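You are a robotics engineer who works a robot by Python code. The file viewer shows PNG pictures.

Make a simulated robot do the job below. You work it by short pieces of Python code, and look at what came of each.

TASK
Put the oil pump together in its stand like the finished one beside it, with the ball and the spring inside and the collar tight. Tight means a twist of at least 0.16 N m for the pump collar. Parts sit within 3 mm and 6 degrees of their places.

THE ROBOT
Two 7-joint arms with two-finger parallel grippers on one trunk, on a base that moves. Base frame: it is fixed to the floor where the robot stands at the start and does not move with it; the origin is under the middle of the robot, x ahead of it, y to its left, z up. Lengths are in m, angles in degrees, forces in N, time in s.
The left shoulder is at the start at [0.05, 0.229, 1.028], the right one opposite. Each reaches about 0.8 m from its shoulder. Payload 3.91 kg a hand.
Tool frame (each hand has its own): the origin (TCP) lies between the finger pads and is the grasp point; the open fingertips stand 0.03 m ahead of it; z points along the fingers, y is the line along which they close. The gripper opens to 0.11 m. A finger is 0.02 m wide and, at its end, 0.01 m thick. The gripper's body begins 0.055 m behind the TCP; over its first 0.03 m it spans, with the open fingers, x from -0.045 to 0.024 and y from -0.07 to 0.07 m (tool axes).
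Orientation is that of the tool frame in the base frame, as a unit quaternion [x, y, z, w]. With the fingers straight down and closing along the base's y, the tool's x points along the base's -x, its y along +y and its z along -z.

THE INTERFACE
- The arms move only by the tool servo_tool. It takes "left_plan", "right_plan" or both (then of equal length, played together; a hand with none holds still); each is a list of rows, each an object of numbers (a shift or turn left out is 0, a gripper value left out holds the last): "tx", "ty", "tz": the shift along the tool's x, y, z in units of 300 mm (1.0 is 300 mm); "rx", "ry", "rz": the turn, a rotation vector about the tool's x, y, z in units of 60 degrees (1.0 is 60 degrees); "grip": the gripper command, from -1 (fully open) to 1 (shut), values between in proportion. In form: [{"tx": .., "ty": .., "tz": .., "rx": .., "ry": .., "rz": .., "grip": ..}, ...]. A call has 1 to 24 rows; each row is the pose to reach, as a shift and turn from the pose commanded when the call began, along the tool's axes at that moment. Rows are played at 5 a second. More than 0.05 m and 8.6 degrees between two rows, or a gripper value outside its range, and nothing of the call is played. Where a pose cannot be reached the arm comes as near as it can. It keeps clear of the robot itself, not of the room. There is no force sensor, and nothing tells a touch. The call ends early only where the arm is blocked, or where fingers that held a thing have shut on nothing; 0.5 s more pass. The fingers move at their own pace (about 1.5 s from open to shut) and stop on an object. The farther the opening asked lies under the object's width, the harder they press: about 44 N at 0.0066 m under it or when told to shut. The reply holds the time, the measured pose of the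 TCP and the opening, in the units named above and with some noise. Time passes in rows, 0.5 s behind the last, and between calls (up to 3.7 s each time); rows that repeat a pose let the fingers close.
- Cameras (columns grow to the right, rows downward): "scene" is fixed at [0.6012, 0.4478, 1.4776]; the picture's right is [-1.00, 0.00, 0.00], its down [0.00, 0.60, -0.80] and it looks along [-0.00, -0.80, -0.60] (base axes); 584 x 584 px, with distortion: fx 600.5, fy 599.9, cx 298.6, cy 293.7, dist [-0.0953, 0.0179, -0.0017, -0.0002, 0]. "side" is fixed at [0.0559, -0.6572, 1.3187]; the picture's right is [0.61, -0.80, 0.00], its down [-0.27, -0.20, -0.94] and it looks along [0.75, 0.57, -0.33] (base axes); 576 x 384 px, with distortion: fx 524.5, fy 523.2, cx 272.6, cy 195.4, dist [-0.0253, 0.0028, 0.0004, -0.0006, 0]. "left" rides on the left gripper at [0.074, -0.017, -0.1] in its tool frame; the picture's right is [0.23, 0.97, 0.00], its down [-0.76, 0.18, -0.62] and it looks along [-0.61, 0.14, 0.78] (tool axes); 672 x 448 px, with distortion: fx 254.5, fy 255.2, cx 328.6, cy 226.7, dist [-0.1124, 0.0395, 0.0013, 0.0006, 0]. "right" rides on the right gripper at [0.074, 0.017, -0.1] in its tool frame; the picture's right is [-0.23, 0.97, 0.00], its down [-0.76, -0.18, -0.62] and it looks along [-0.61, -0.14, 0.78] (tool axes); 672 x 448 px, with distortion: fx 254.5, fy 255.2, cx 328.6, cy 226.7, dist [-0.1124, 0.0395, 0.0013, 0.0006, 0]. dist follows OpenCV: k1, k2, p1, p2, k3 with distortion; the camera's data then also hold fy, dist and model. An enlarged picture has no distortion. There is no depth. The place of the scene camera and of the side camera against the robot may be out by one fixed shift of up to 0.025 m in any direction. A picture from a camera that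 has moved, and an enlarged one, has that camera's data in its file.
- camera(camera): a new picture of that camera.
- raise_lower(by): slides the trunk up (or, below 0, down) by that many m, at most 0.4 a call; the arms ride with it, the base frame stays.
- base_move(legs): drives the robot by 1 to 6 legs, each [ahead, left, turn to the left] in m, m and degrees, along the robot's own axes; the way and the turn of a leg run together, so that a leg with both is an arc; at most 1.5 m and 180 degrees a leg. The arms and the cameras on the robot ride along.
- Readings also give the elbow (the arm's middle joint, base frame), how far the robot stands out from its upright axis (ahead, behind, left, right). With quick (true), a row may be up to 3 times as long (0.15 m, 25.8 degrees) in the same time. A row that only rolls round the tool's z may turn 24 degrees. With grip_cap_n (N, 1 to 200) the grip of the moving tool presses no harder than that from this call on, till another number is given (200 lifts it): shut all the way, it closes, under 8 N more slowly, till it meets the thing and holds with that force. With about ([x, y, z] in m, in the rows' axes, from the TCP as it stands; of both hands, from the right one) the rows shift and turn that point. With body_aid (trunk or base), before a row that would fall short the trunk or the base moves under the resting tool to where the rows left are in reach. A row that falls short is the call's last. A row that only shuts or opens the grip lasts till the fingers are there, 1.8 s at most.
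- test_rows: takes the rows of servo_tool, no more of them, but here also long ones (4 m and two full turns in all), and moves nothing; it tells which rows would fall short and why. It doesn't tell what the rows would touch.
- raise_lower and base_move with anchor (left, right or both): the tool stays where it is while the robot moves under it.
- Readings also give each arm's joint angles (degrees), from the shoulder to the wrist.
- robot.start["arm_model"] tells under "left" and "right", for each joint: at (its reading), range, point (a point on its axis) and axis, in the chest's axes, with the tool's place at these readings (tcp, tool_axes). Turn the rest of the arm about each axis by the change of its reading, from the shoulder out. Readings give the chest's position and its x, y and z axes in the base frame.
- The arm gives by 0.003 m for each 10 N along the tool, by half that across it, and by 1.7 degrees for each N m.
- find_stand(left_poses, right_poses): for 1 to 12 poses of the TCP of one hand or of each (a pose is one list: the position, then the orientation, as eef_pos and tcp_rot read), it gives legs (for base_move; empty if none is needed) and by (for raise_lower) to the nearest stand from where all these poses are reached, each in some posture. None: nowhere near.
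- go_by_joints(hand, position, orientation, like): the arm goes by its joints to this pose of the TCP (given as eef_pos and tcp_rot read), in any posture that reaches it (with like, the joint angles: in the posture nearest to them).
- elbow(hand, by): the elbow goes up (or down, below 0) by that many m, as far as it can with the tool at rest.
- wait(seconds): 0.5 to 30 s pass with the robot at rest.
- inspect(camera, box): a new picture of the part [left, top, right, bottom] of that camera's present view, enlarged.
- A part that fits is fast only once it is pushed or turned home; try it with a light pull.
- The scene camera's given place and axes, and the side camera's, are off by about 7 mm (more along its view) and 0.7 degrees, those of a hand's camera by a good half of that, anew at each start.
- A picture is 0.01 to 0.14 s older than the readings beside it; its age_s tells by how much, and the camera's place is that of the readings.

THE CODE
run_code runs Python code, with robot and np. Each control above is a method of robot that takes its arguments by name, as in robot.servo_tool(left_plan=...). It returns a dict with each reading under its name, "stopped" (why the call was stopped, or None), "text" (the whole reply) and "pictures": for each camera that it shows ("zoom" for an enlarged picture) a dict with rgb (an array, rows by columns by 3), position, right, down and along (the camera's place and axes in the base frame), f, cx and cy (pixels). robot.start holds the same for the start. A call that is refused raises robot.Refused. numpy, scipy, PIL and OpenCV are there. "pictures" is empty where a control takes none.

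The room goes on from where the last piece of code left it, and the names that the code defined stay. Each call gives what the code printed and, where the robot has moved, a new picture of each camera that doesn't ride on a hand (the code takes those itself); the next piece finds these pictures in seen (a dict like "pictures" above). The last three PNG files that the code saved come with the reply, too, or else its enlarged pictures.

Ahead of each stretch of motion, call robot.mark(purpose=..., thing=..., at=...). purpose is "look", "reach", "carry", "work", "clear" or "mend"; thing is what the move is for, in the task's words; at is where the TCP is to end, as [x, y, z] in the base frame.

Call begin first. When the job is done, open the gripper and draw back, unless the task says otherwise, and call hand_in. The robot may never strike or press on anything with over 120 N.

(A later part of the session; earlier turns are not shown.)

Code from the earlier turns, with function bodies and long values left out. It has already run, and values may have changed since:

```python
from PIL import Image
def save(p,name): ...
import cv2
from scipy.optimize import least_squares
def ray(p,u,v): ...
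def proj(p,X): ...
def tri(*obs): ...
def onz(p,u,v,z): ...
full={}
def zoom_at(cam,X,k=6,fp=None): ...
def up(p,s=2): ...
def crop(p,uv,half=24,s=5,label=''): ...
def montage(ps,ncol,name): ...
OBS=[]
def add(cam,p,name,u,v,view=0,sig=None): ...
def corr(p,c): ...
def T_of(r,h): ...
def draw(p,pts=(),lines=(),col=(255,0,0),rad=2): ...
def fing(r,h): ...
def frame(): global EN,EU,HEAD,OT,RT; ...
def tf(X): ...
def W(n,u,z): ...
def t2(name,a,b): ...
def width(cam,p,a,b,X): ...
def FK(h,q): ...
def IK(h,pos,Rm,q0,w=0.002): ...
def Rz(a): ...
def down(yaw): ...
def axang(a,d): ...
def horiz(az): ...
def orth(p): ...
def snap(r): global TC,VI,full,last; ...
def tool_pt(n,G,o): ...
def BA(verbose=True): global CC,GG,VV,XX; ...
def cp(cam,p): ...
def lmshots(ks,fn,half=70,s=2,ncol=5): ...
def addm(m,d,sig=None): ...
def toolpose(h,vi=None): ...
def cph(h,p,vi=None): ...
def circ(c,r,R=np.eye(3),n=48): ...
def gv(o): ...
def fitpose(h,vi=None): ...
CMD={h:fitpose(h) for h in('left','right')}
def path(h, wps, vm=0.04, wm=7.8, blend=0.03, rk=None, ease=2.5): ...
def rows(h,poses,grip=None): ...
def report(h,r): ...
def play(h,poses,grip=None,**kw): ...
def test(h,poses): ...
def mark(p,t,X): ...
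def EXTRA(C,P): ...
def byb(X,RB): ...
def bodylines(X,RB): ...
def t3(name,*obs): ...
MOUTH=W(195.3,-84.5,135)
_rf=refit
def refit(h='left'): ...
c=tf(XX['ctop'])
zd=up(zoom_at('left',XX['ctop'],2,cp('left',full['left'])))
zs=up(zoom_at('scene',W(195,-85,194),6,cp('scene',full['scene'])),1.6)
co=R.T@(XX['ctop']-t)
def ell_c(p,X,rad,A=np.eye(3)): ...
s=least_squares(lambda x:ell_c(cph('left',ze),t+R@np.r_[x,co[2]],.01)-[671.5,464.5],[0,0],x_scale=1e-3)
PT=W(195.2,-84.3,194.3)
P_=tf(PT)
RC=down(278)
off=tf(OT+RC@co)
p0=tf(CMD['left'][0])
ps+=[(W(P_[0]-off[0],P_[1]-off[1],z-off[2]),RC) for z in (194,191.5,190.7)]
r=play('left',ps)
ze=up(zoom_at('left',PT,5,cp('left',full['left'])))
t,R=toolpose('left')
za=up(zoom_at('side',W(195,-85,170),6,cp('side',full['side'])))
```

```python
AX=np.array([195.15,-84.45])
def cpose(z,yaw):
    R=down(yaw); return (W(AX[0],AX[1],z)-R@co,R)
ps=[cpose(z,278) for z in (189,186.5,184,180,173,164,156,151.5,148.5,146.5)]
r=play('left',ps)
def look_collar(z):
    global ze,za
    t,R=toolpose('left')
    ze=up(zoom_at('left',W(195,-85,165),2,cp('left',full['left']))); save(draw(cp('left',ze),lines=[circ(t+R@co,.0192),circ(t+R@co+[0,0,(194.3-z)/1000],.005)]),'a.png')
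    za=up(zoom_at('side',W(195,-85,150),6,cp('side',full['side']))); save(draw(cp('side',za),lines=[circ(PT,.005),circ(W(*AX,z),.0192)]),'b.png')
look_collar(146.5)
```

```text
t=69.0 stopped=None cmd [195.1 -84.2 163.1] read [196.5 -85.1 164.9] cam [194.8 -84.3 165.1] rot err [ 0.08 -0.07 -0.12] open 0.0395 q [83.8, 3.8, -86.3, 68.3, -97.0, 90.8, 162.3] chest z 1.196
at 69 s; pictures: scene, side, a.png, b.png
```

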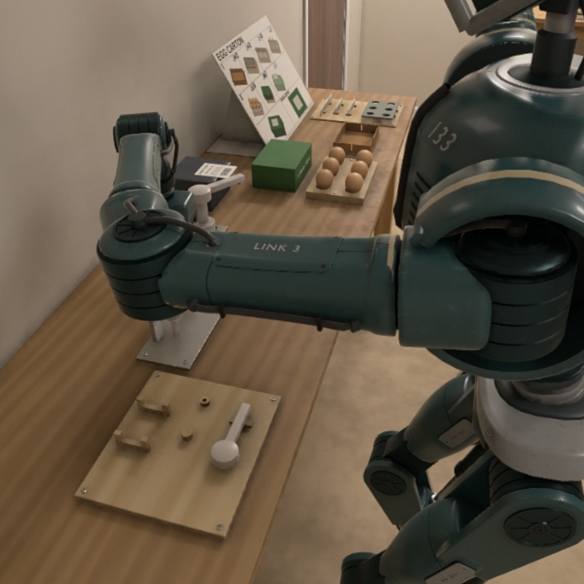

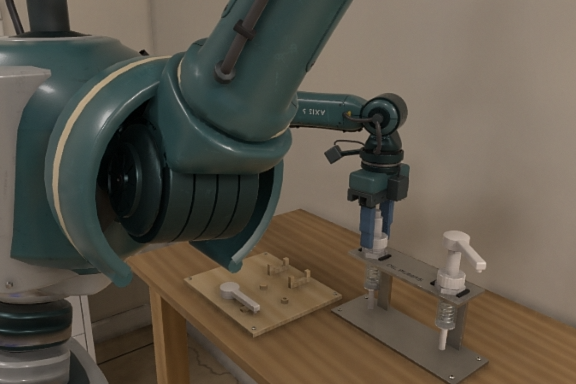

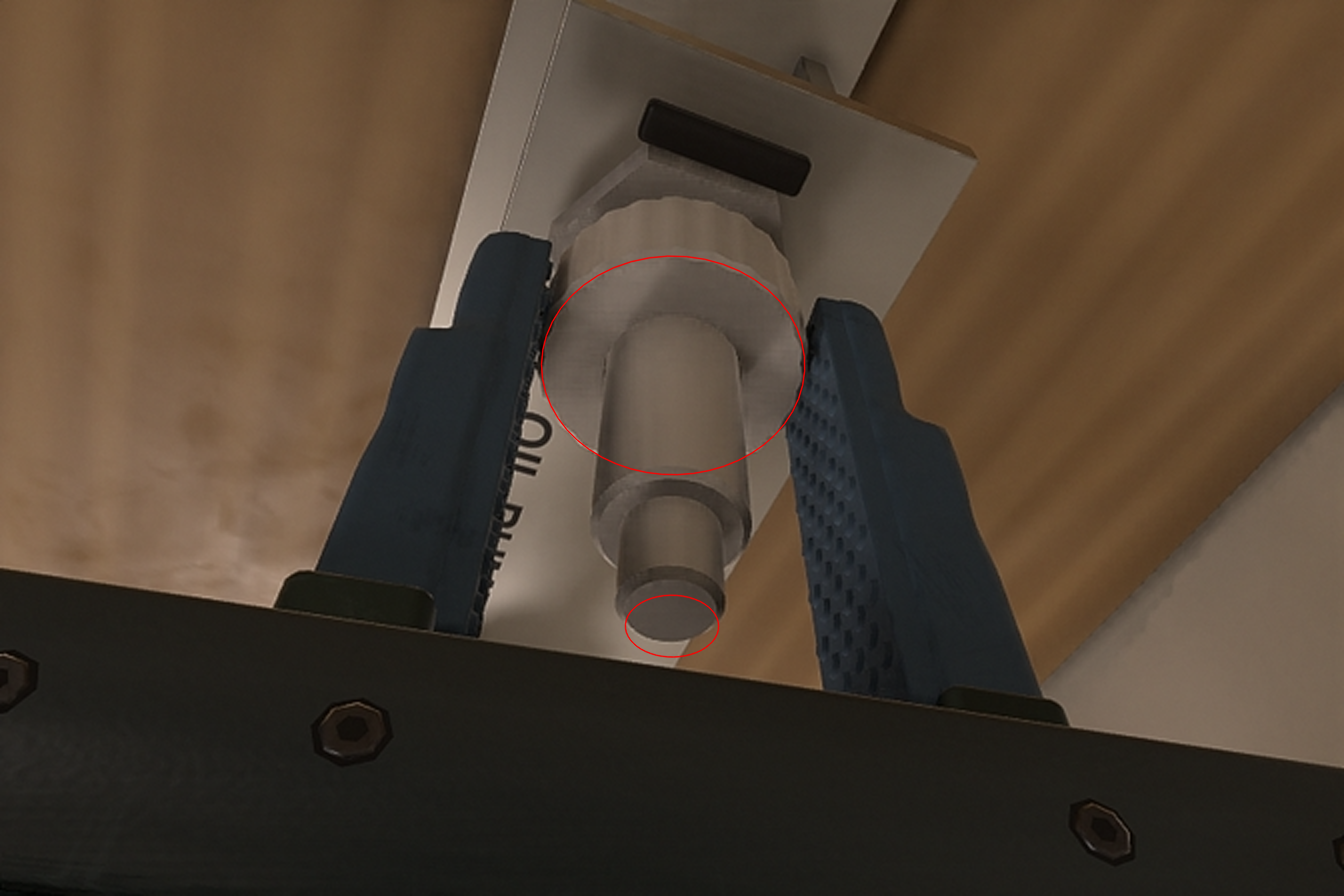

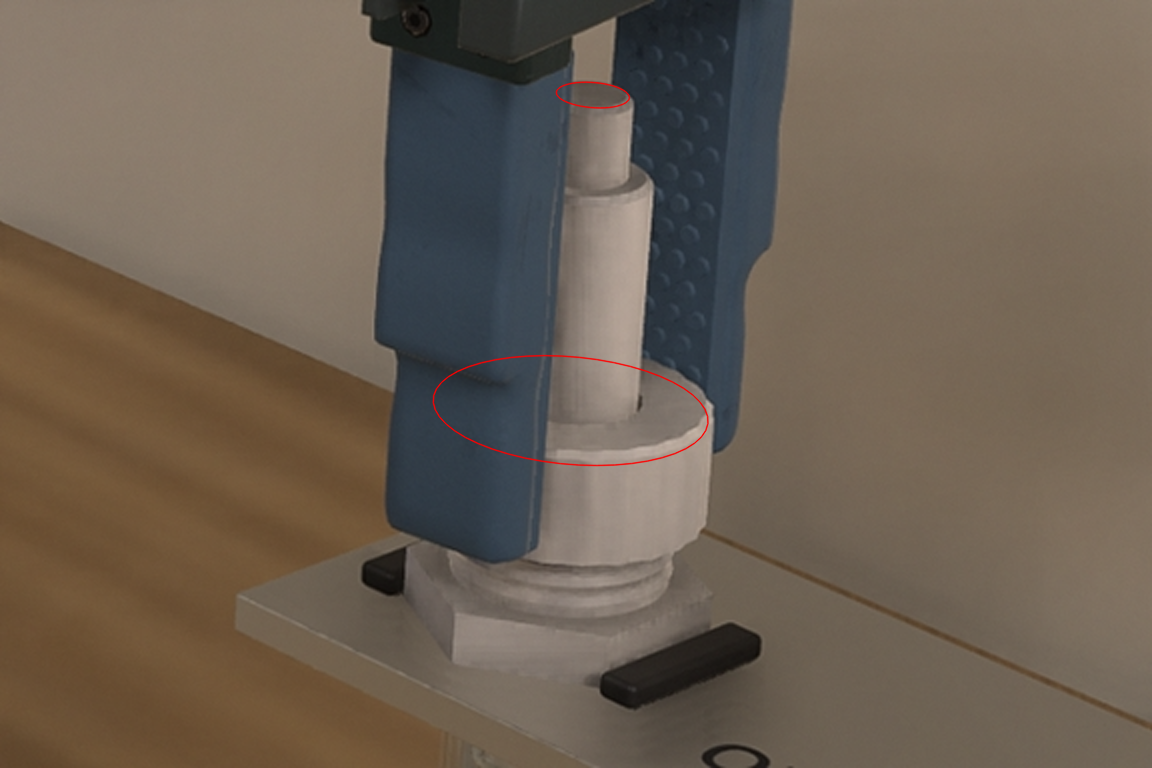

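```python
YAW=278; ZC=146.5
def twist(dyaws,zs,grip=None,**kw):
    global YAW,ZC
    poses=[cpose(z,YAW+d) for d,z in zip(dyaws,zs)]; rw=rows('left',poses,grip)
    for row,d in zip(rw,dyaws): row['rx']=0.;row['ry']=0.;row['rz']=float(-d/60)
    r=robot.servo_tool(left_plan=rw,**kw); snap(r); CMD['left']=poses[-1]; YAW+=dyaws[-1]; ZC=zs[-1]; report('left',r)
    if r['stopped']: print(r['text']); raise RuntimeError('stopped')
    return r
mark('work','collar',cpose(138,0)[0])
d=-np.cumsum([6,12,18,20,20,20,20,20,16,8])
r=twist(d,ZC+d/360*3)
look_collar(147)
```

```text
t=71.4 stopped=None cmd [195.3 -84.6 161.7] read [195.8 -85.3 164.2] cam [195.  -84.5 162.9] rot err [-0.29  0.    0.07] open 0.0395 q [85.9, 3.9, -89.9, 68.2, -93.5, 88.0, 2.5] chest z 1.1959
at 71 s; pictures: scene, side, a.png, b.png
```

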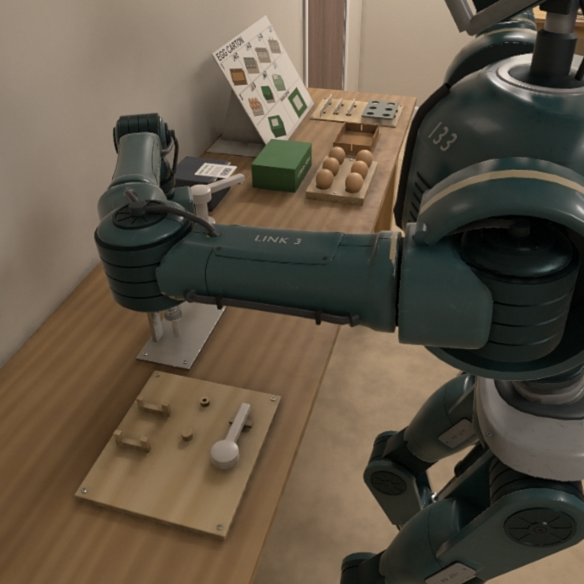

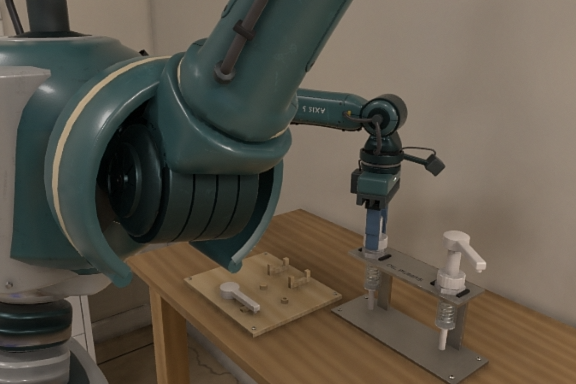

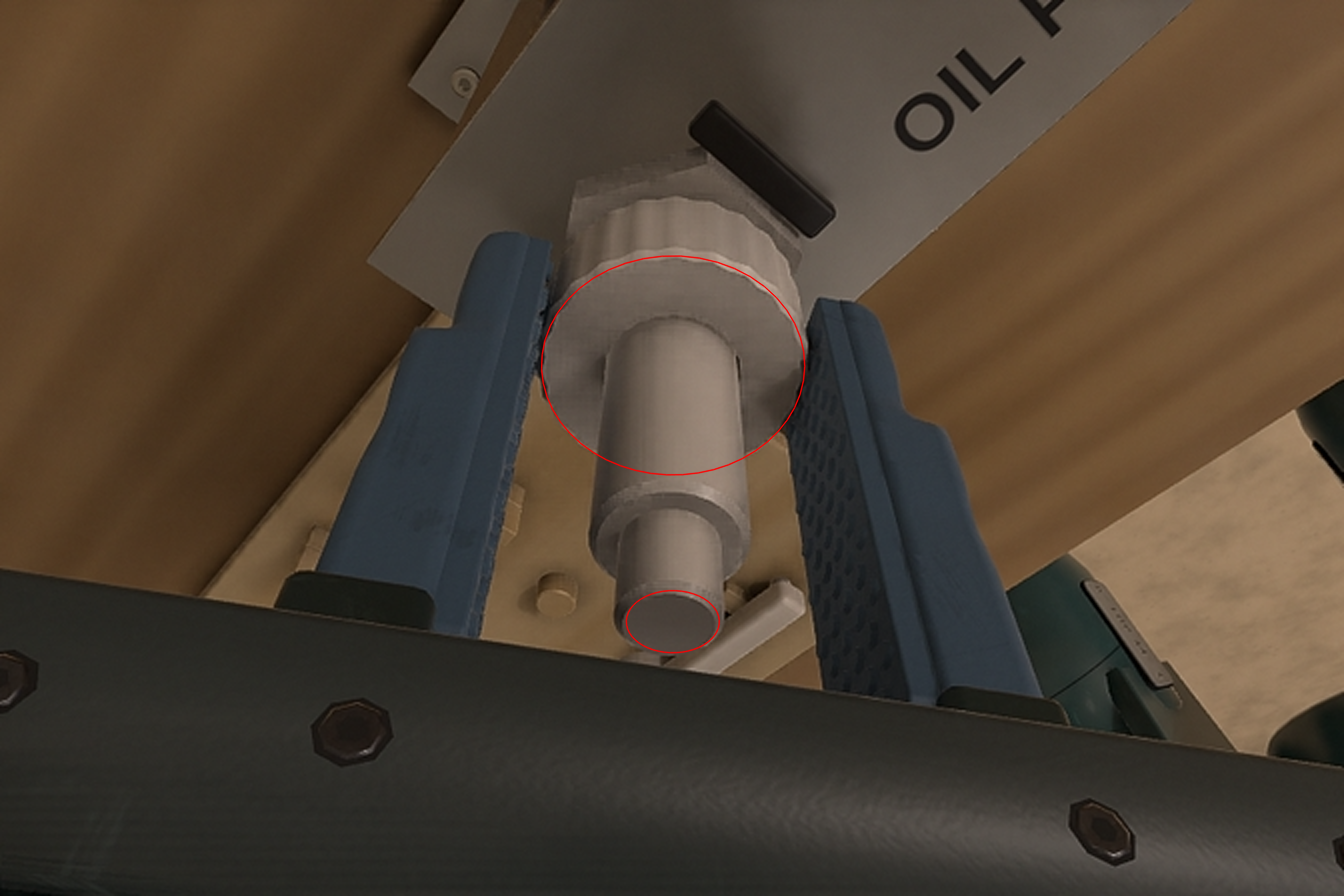

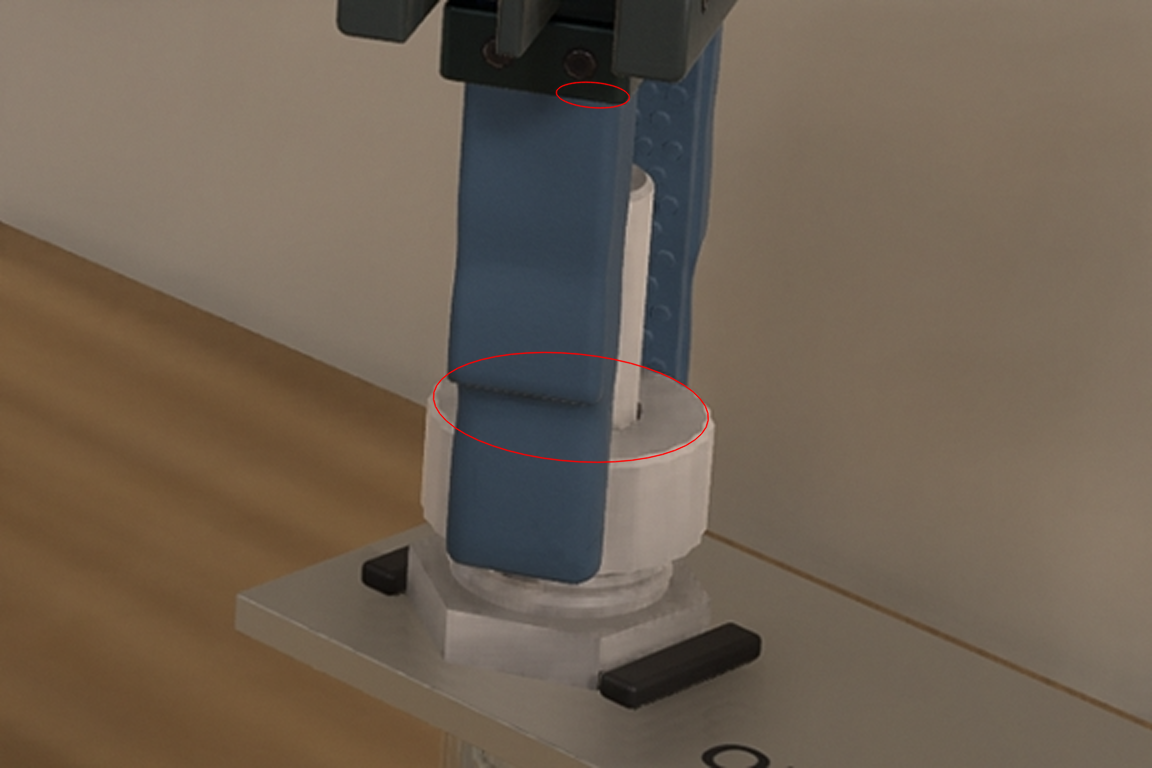

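```python
d=-np.cumsum([10,20,23,23,23,23,23,12,5])
r=twist(d,ZC+d/360*3+np.linspace(0,.8,len(d)))
look_collar(146)
```

```text
t=73.4 stopped=None cmd [195.  -84.3 161.2] read [195.6 -84.7 162. ] cam [195.5 -85.4 162. ] rot err [-0.43  0.07  0.28] open 0.0395 q [87.0, 4.1, -91.8, 68.4, -91.7, 86.6, -159.2] chest z 1.1958
at 73 s; pictures: scene, side, a.png, b.png
```

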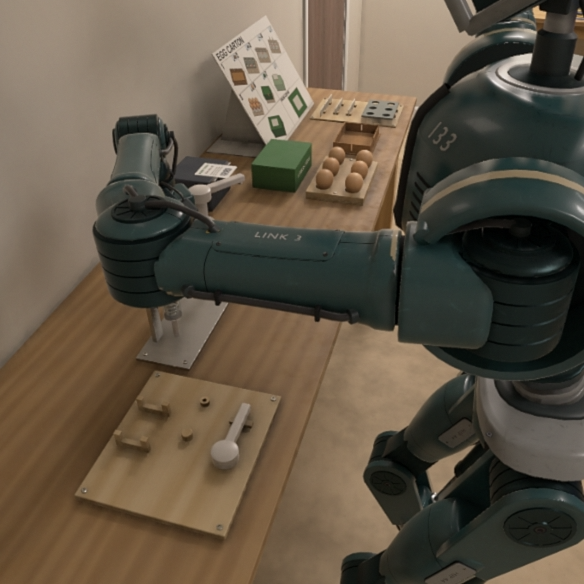

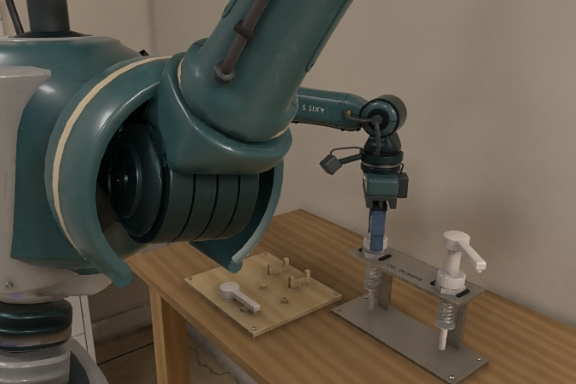

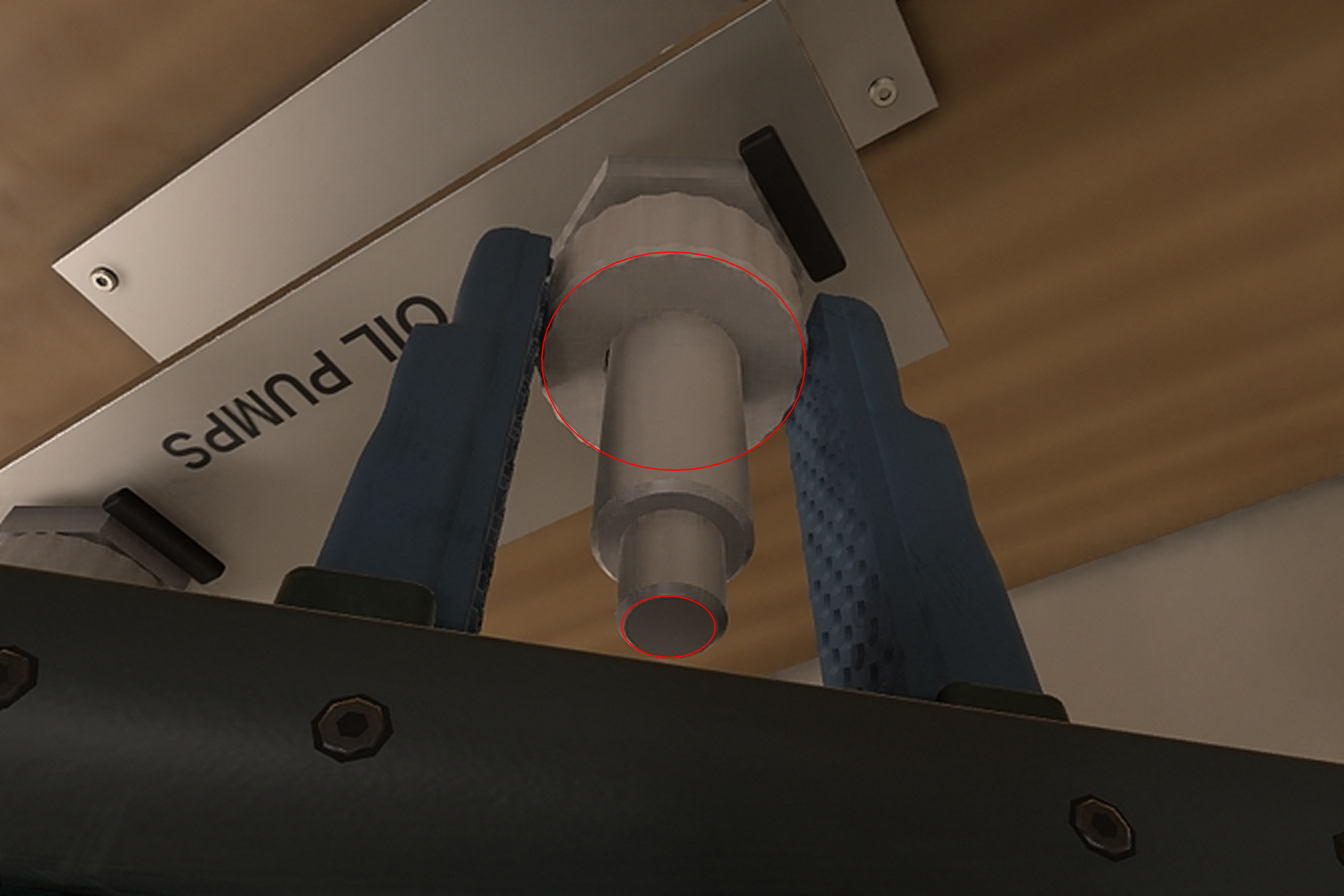

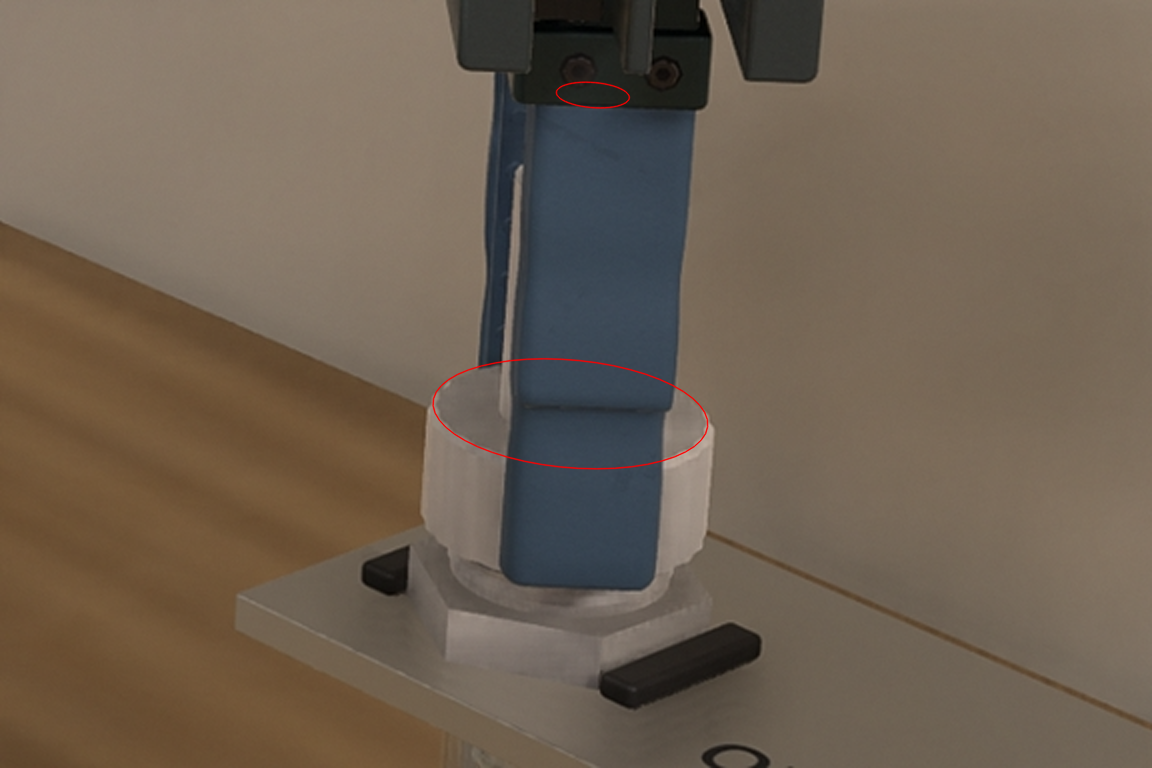

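```python
def rewind(z,total=322,cap=15):
    st_=np.array([12]+[23.5]*12+[18,10.]); d=np.cumsum(st_*total/st_.sum())
    d=np.r_[0,d,d[-1]]; zs=np.r_[ZC,np.full(len(d)-1,z)]
    return twist(d,zs,[gv(50)]+[None]*(len(d)-2)+[1.0],grip_cap_n=cap)
def stroke(total=322,sink=None):
    st_=np.array([10,18]+[23.5]*12+[12.]); d=-np.cumsum(st_*total/st_.sum())
    return twist(d,ZC+d/360*3)
r=rewind(146.1); assert .038<r['left_opening']<.041
r=stroke(); print(ZC)
look_collar(143.4)
FA=np.array([195.4,-235.2])
zf=up(zoom_at('side',W(*FA,160),5,cp('side',full['side']))); save(draw(cp('side',zf),lines=[circ(W(*FA,138),.0192),circ(W(*FA,199.5),.0185),circ(W(*FA,184),.0185)]),'c.png')
```

```text
t=78.6 stopped=None cmd [195.1 -84.2 162.7] read [196.9 -83.8 163.1] cam [194.8 -84.2 162.1] rot err [-0.05 -0.09  0.17] open 0.0387 q [84.6, 4.1, -87.8, 68.5, -95.8, 89.5, 162.6] chest z 1.1959
t=82.0 stopped=None cmd [195.  -84.3 160. ] read [196.4 -84.3 161.4] cam [195.6 -84.9 159.7] rot err [-0.59  0.13 -0.18] open 0.0386 q [87.1, 4.3, -92.2, 68.4, -91.4, 86.2, -159.8] chest z 1.1959
143.41666666666666
at 82 s; pictures: scene, side, a.png, b.png, c.png
```

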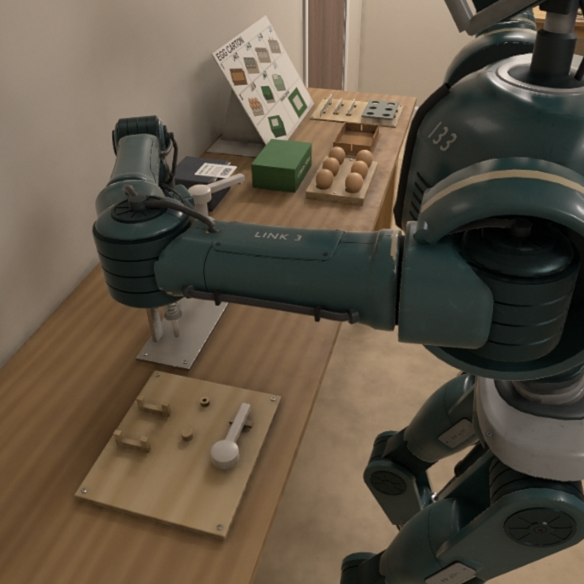

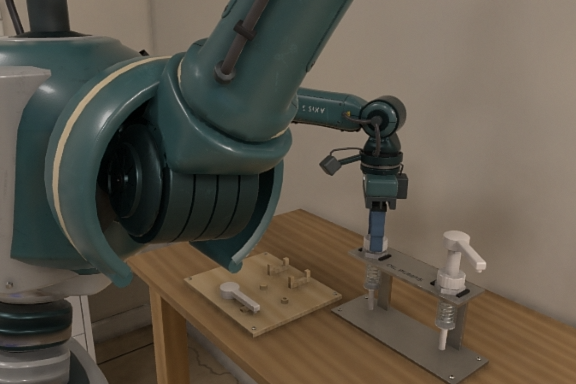

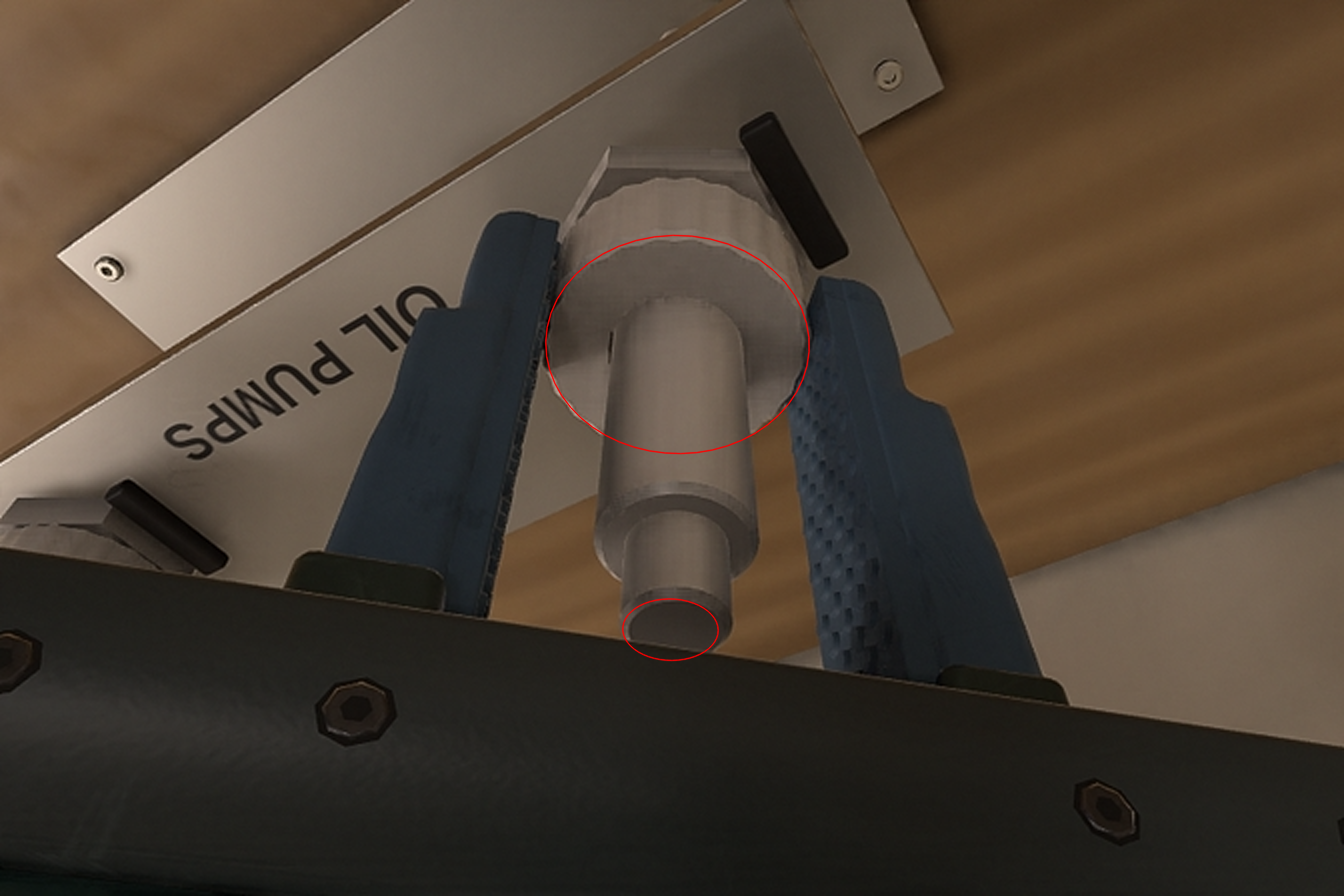

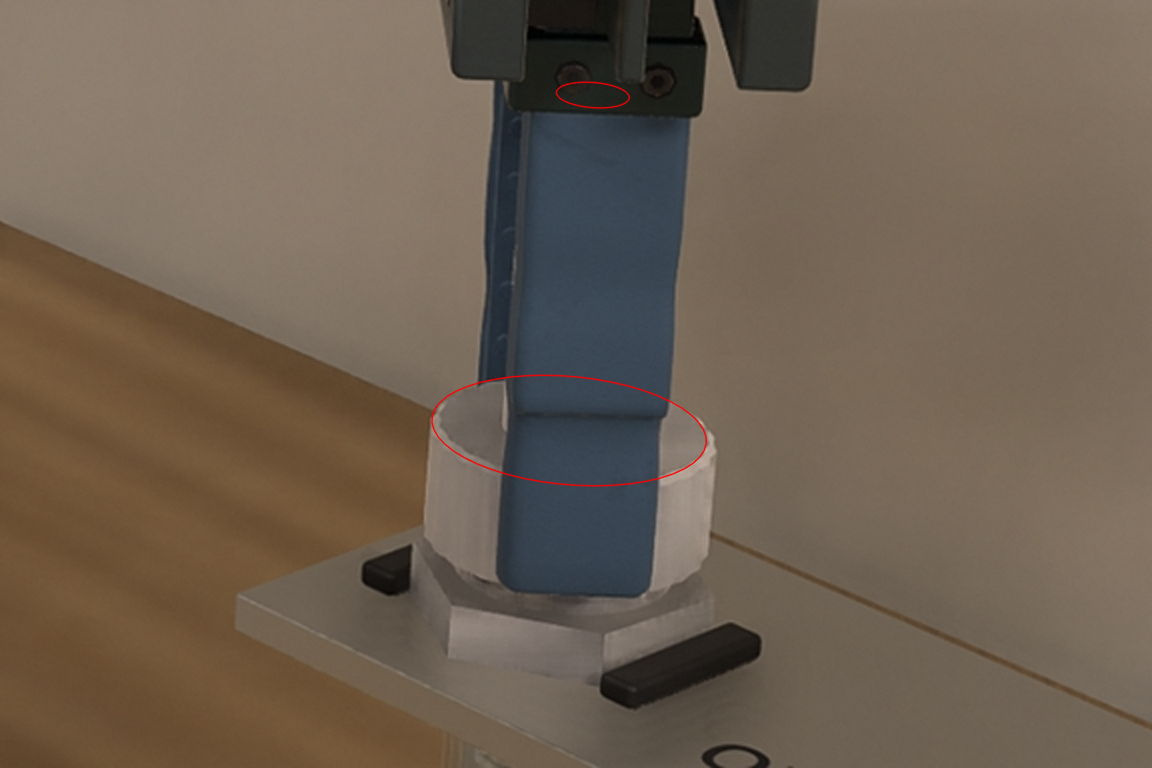

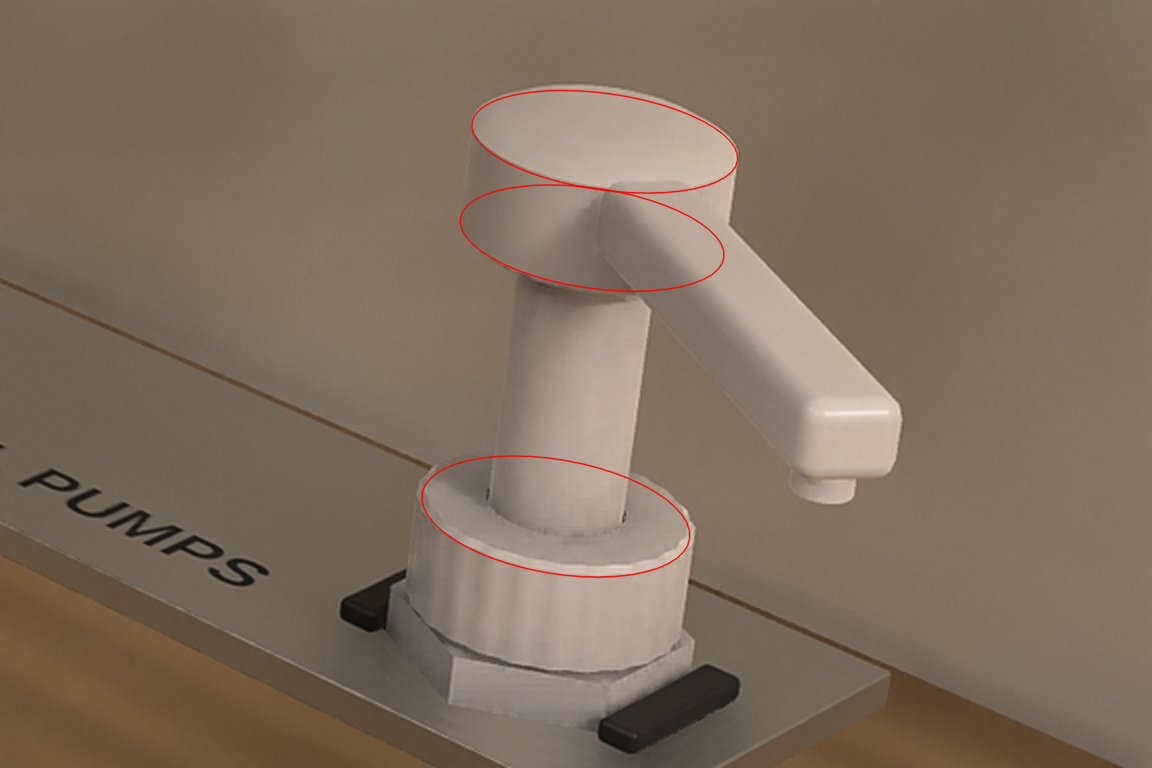

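```python
r=rewind(143.2); assert .038<r['left_opening']<.041
r=stroke(); print(ZC)
za0=up(zoom_at('side',W(195,-85,150),6,cp('side',full['side']))); save(draw(cp('side',za0),lines=[circ(W(*AX,140.9),.0192)]),'c.png')
r=rewind(140.6,total=270)
look_collar(140.9)
```

```text
t=87.0 stopped=None cmd [195.1 -84.2 159.8] read [195.3 -84.3 159.7] cam [196.1 -83.5 158.1] rot err [-0.06  0.    0.01] open 0.0394 q [84.0, 4.0, -87.4, 68.4, -96.3, 89.8, 162.4] chest z 1.1971
t=90.4 stopped=None cmd [195.  -84.3 157.1] read [196.3 -85.2 156.7] cam [195.1 -82.8 156.1] rot err [-0.45  0.12 -0.05] open 0.0393 q [86.9, 4.1, -92.4, 68.4, -91.7, 86.1, -159.5] chest z 1.1972
140.51666666666665
t=95.4 stopped=None cmd [195.3 -84.3 157.2] read [195.9 -83.6 157.3] cam [194.7 -85.3 157.3] rot err [-0.09 -0.23  0.23] open 0.0392 q [85.0, 4.0, -89.5, 68.4, -94.9, 88.2, 110.7] chest z 1.1971
at 95 s; pictures: scene, side, c.png, a.png, b.png
```

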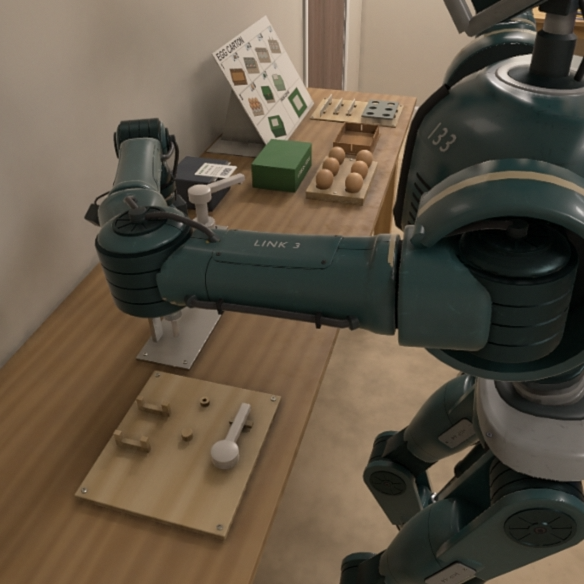

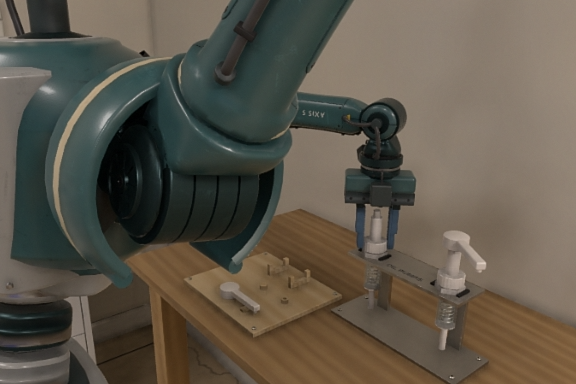

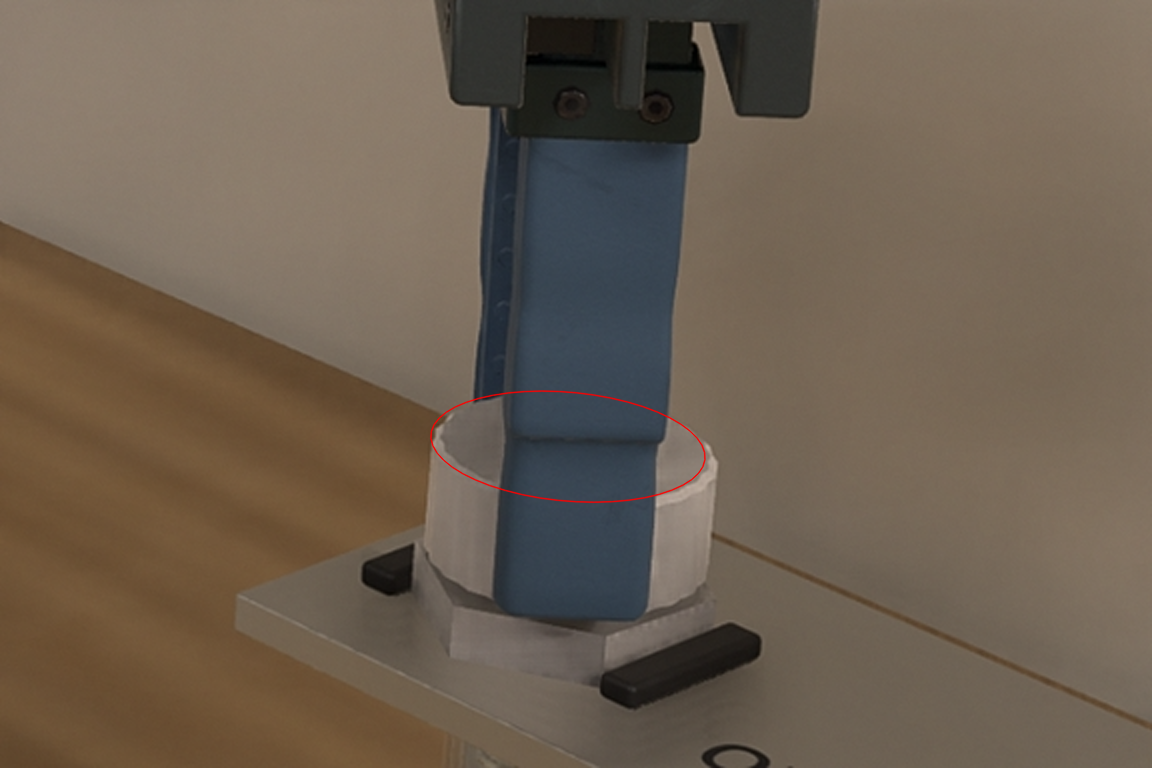

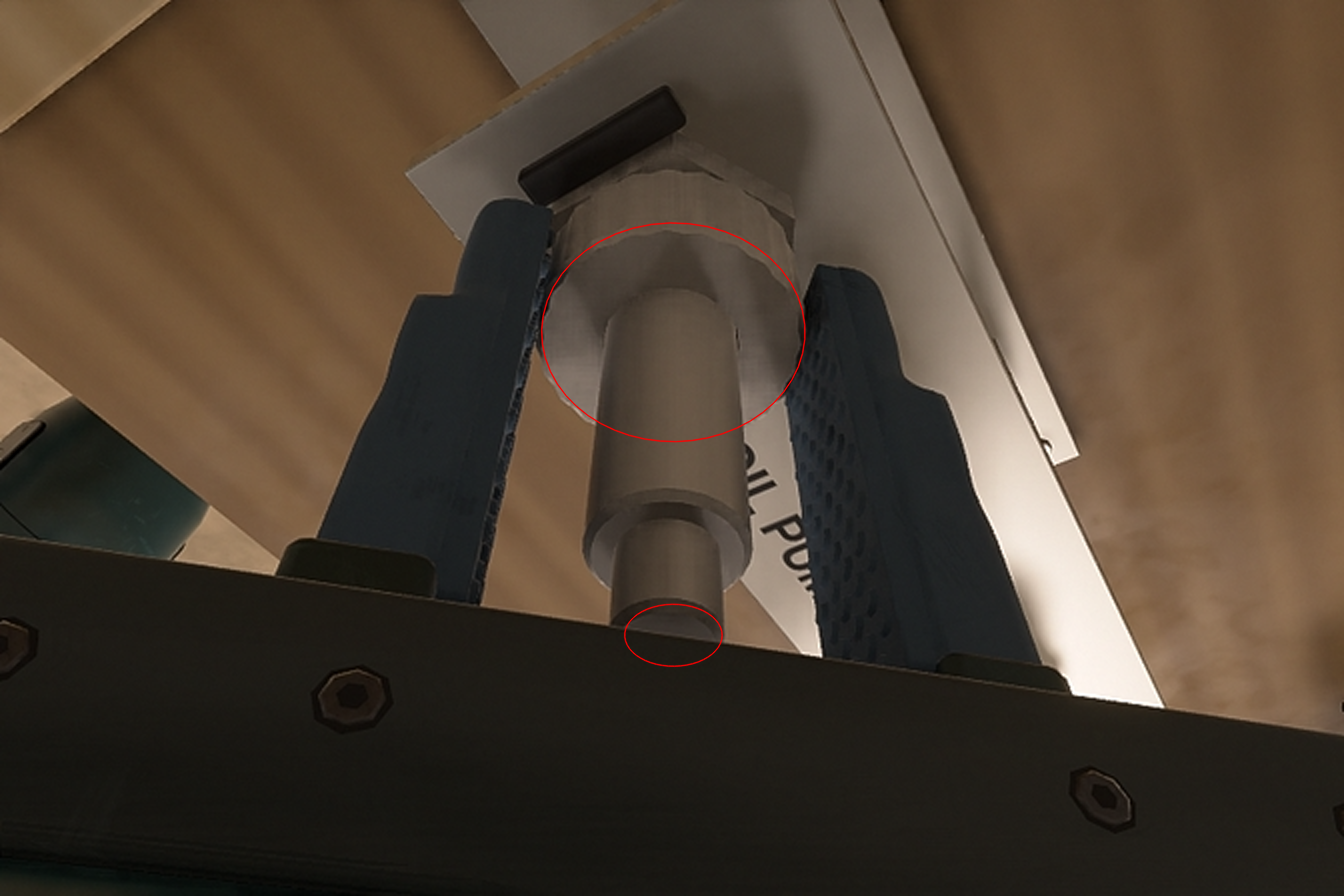

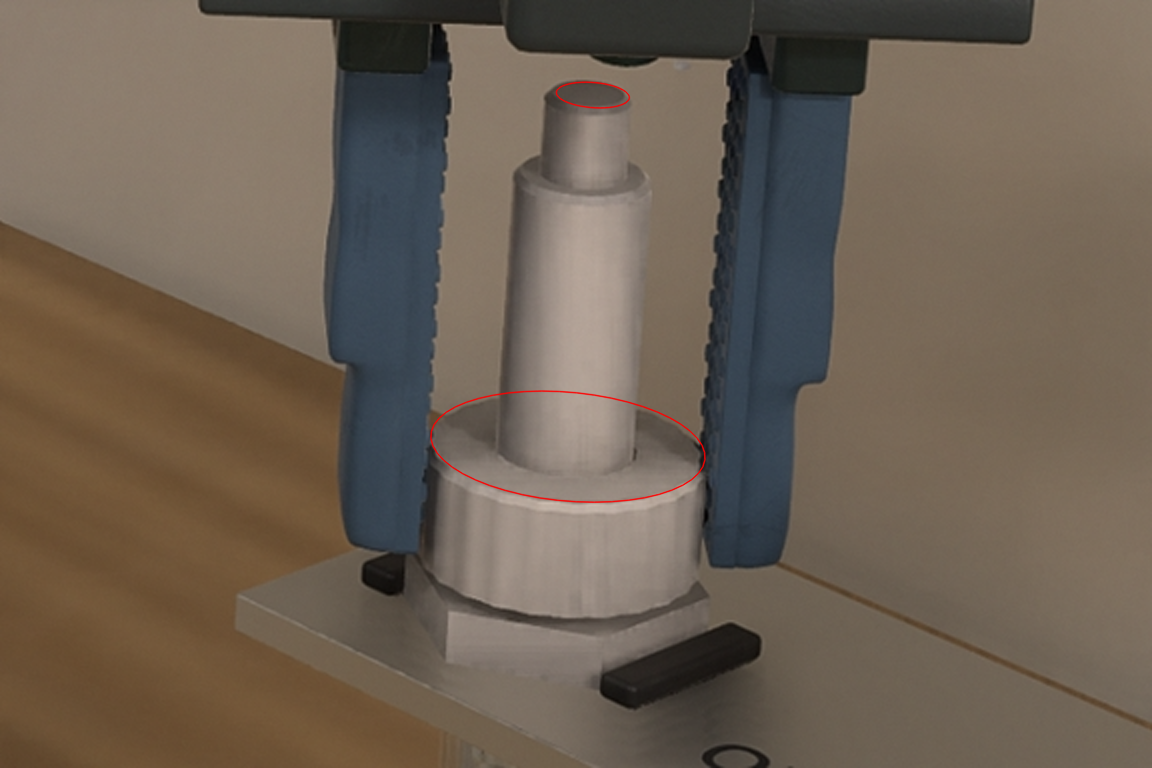

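```python
def flute(label):
    z=robot.inspect(camera='left',box=[273,160,397,243])['pictures']['zoom']; t,R=toolpose('left'); p=cp('left',z)
    a=np.radians(np.linspace(-75,45,1200)); rr=np.linspace(.031,.015,160)
    A,RR=np.meshgrid(a,rr); X=t+(np.stack([RR*np.cos(A)-.0008,RR*np.sin(A),np.full_like(A,.0163)],-1).reshape(-1,3))@R.T
    uv=proj(p,X).reshape(160,1200,2).astype(np.float32); im=cv2.remap(z['rgb'].astype(np.uint8),uv[...,0],uv[...,1],cv2.INTER_CUBIC).astype(float)
    lo,hi=np.percentile(im,[3,99]); im=np.clip((im-lo)/(hi-lo)*255,0,255).astype(np.uint8)
    for x in range(0,1200,150): im[-25:,x]=(255,0,0)
    cv2.putText(im,label,(5,150),0,.6,(255,255,0),1); return im
FL=[flute(f'yaw {YAW:.0f}')]
d=-np.cumsum([8,16,20,20,16,10]); r=twist(d,ZC+d/360*3); FL.append(flute(f'yaw {YAW:.0f}'))
d=-np.cumsum([8,12,12,6]); r=twist(d,ZC+d/360*3); FL.append(flute(f'yaw {YAW:.0f}'))
look_collar(139.7); Image.fromarray(np.vstack(FL)).save('c.png')
```

```text
t=97.0 stopped=None cmd [195.3 -84.6 156.4] read [196.  -85.3 155.5] cam [195.1 -84.  155.9] rot err [-0.43 -0.16 -0.37] open 0.0392 q [85.8, 4.0, -90.9, 68.3, -93.3, 86.9, 20.2] chest z 1.1971
t=98.0 stopped=None cmd [195.2 -84.7 156.1] read [194.4 -83.8 154.8] cam [193.  -81.8 156. ] rot err [-0.26  0.19  0.6 ] open 0.0399 q [86.1, 4.1, -91.4, 68.3, -92.7, 86.8, -16.9] chest z 1.1971
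at 98 s; pictures: scene, side, a.png, b.png, c.png
```

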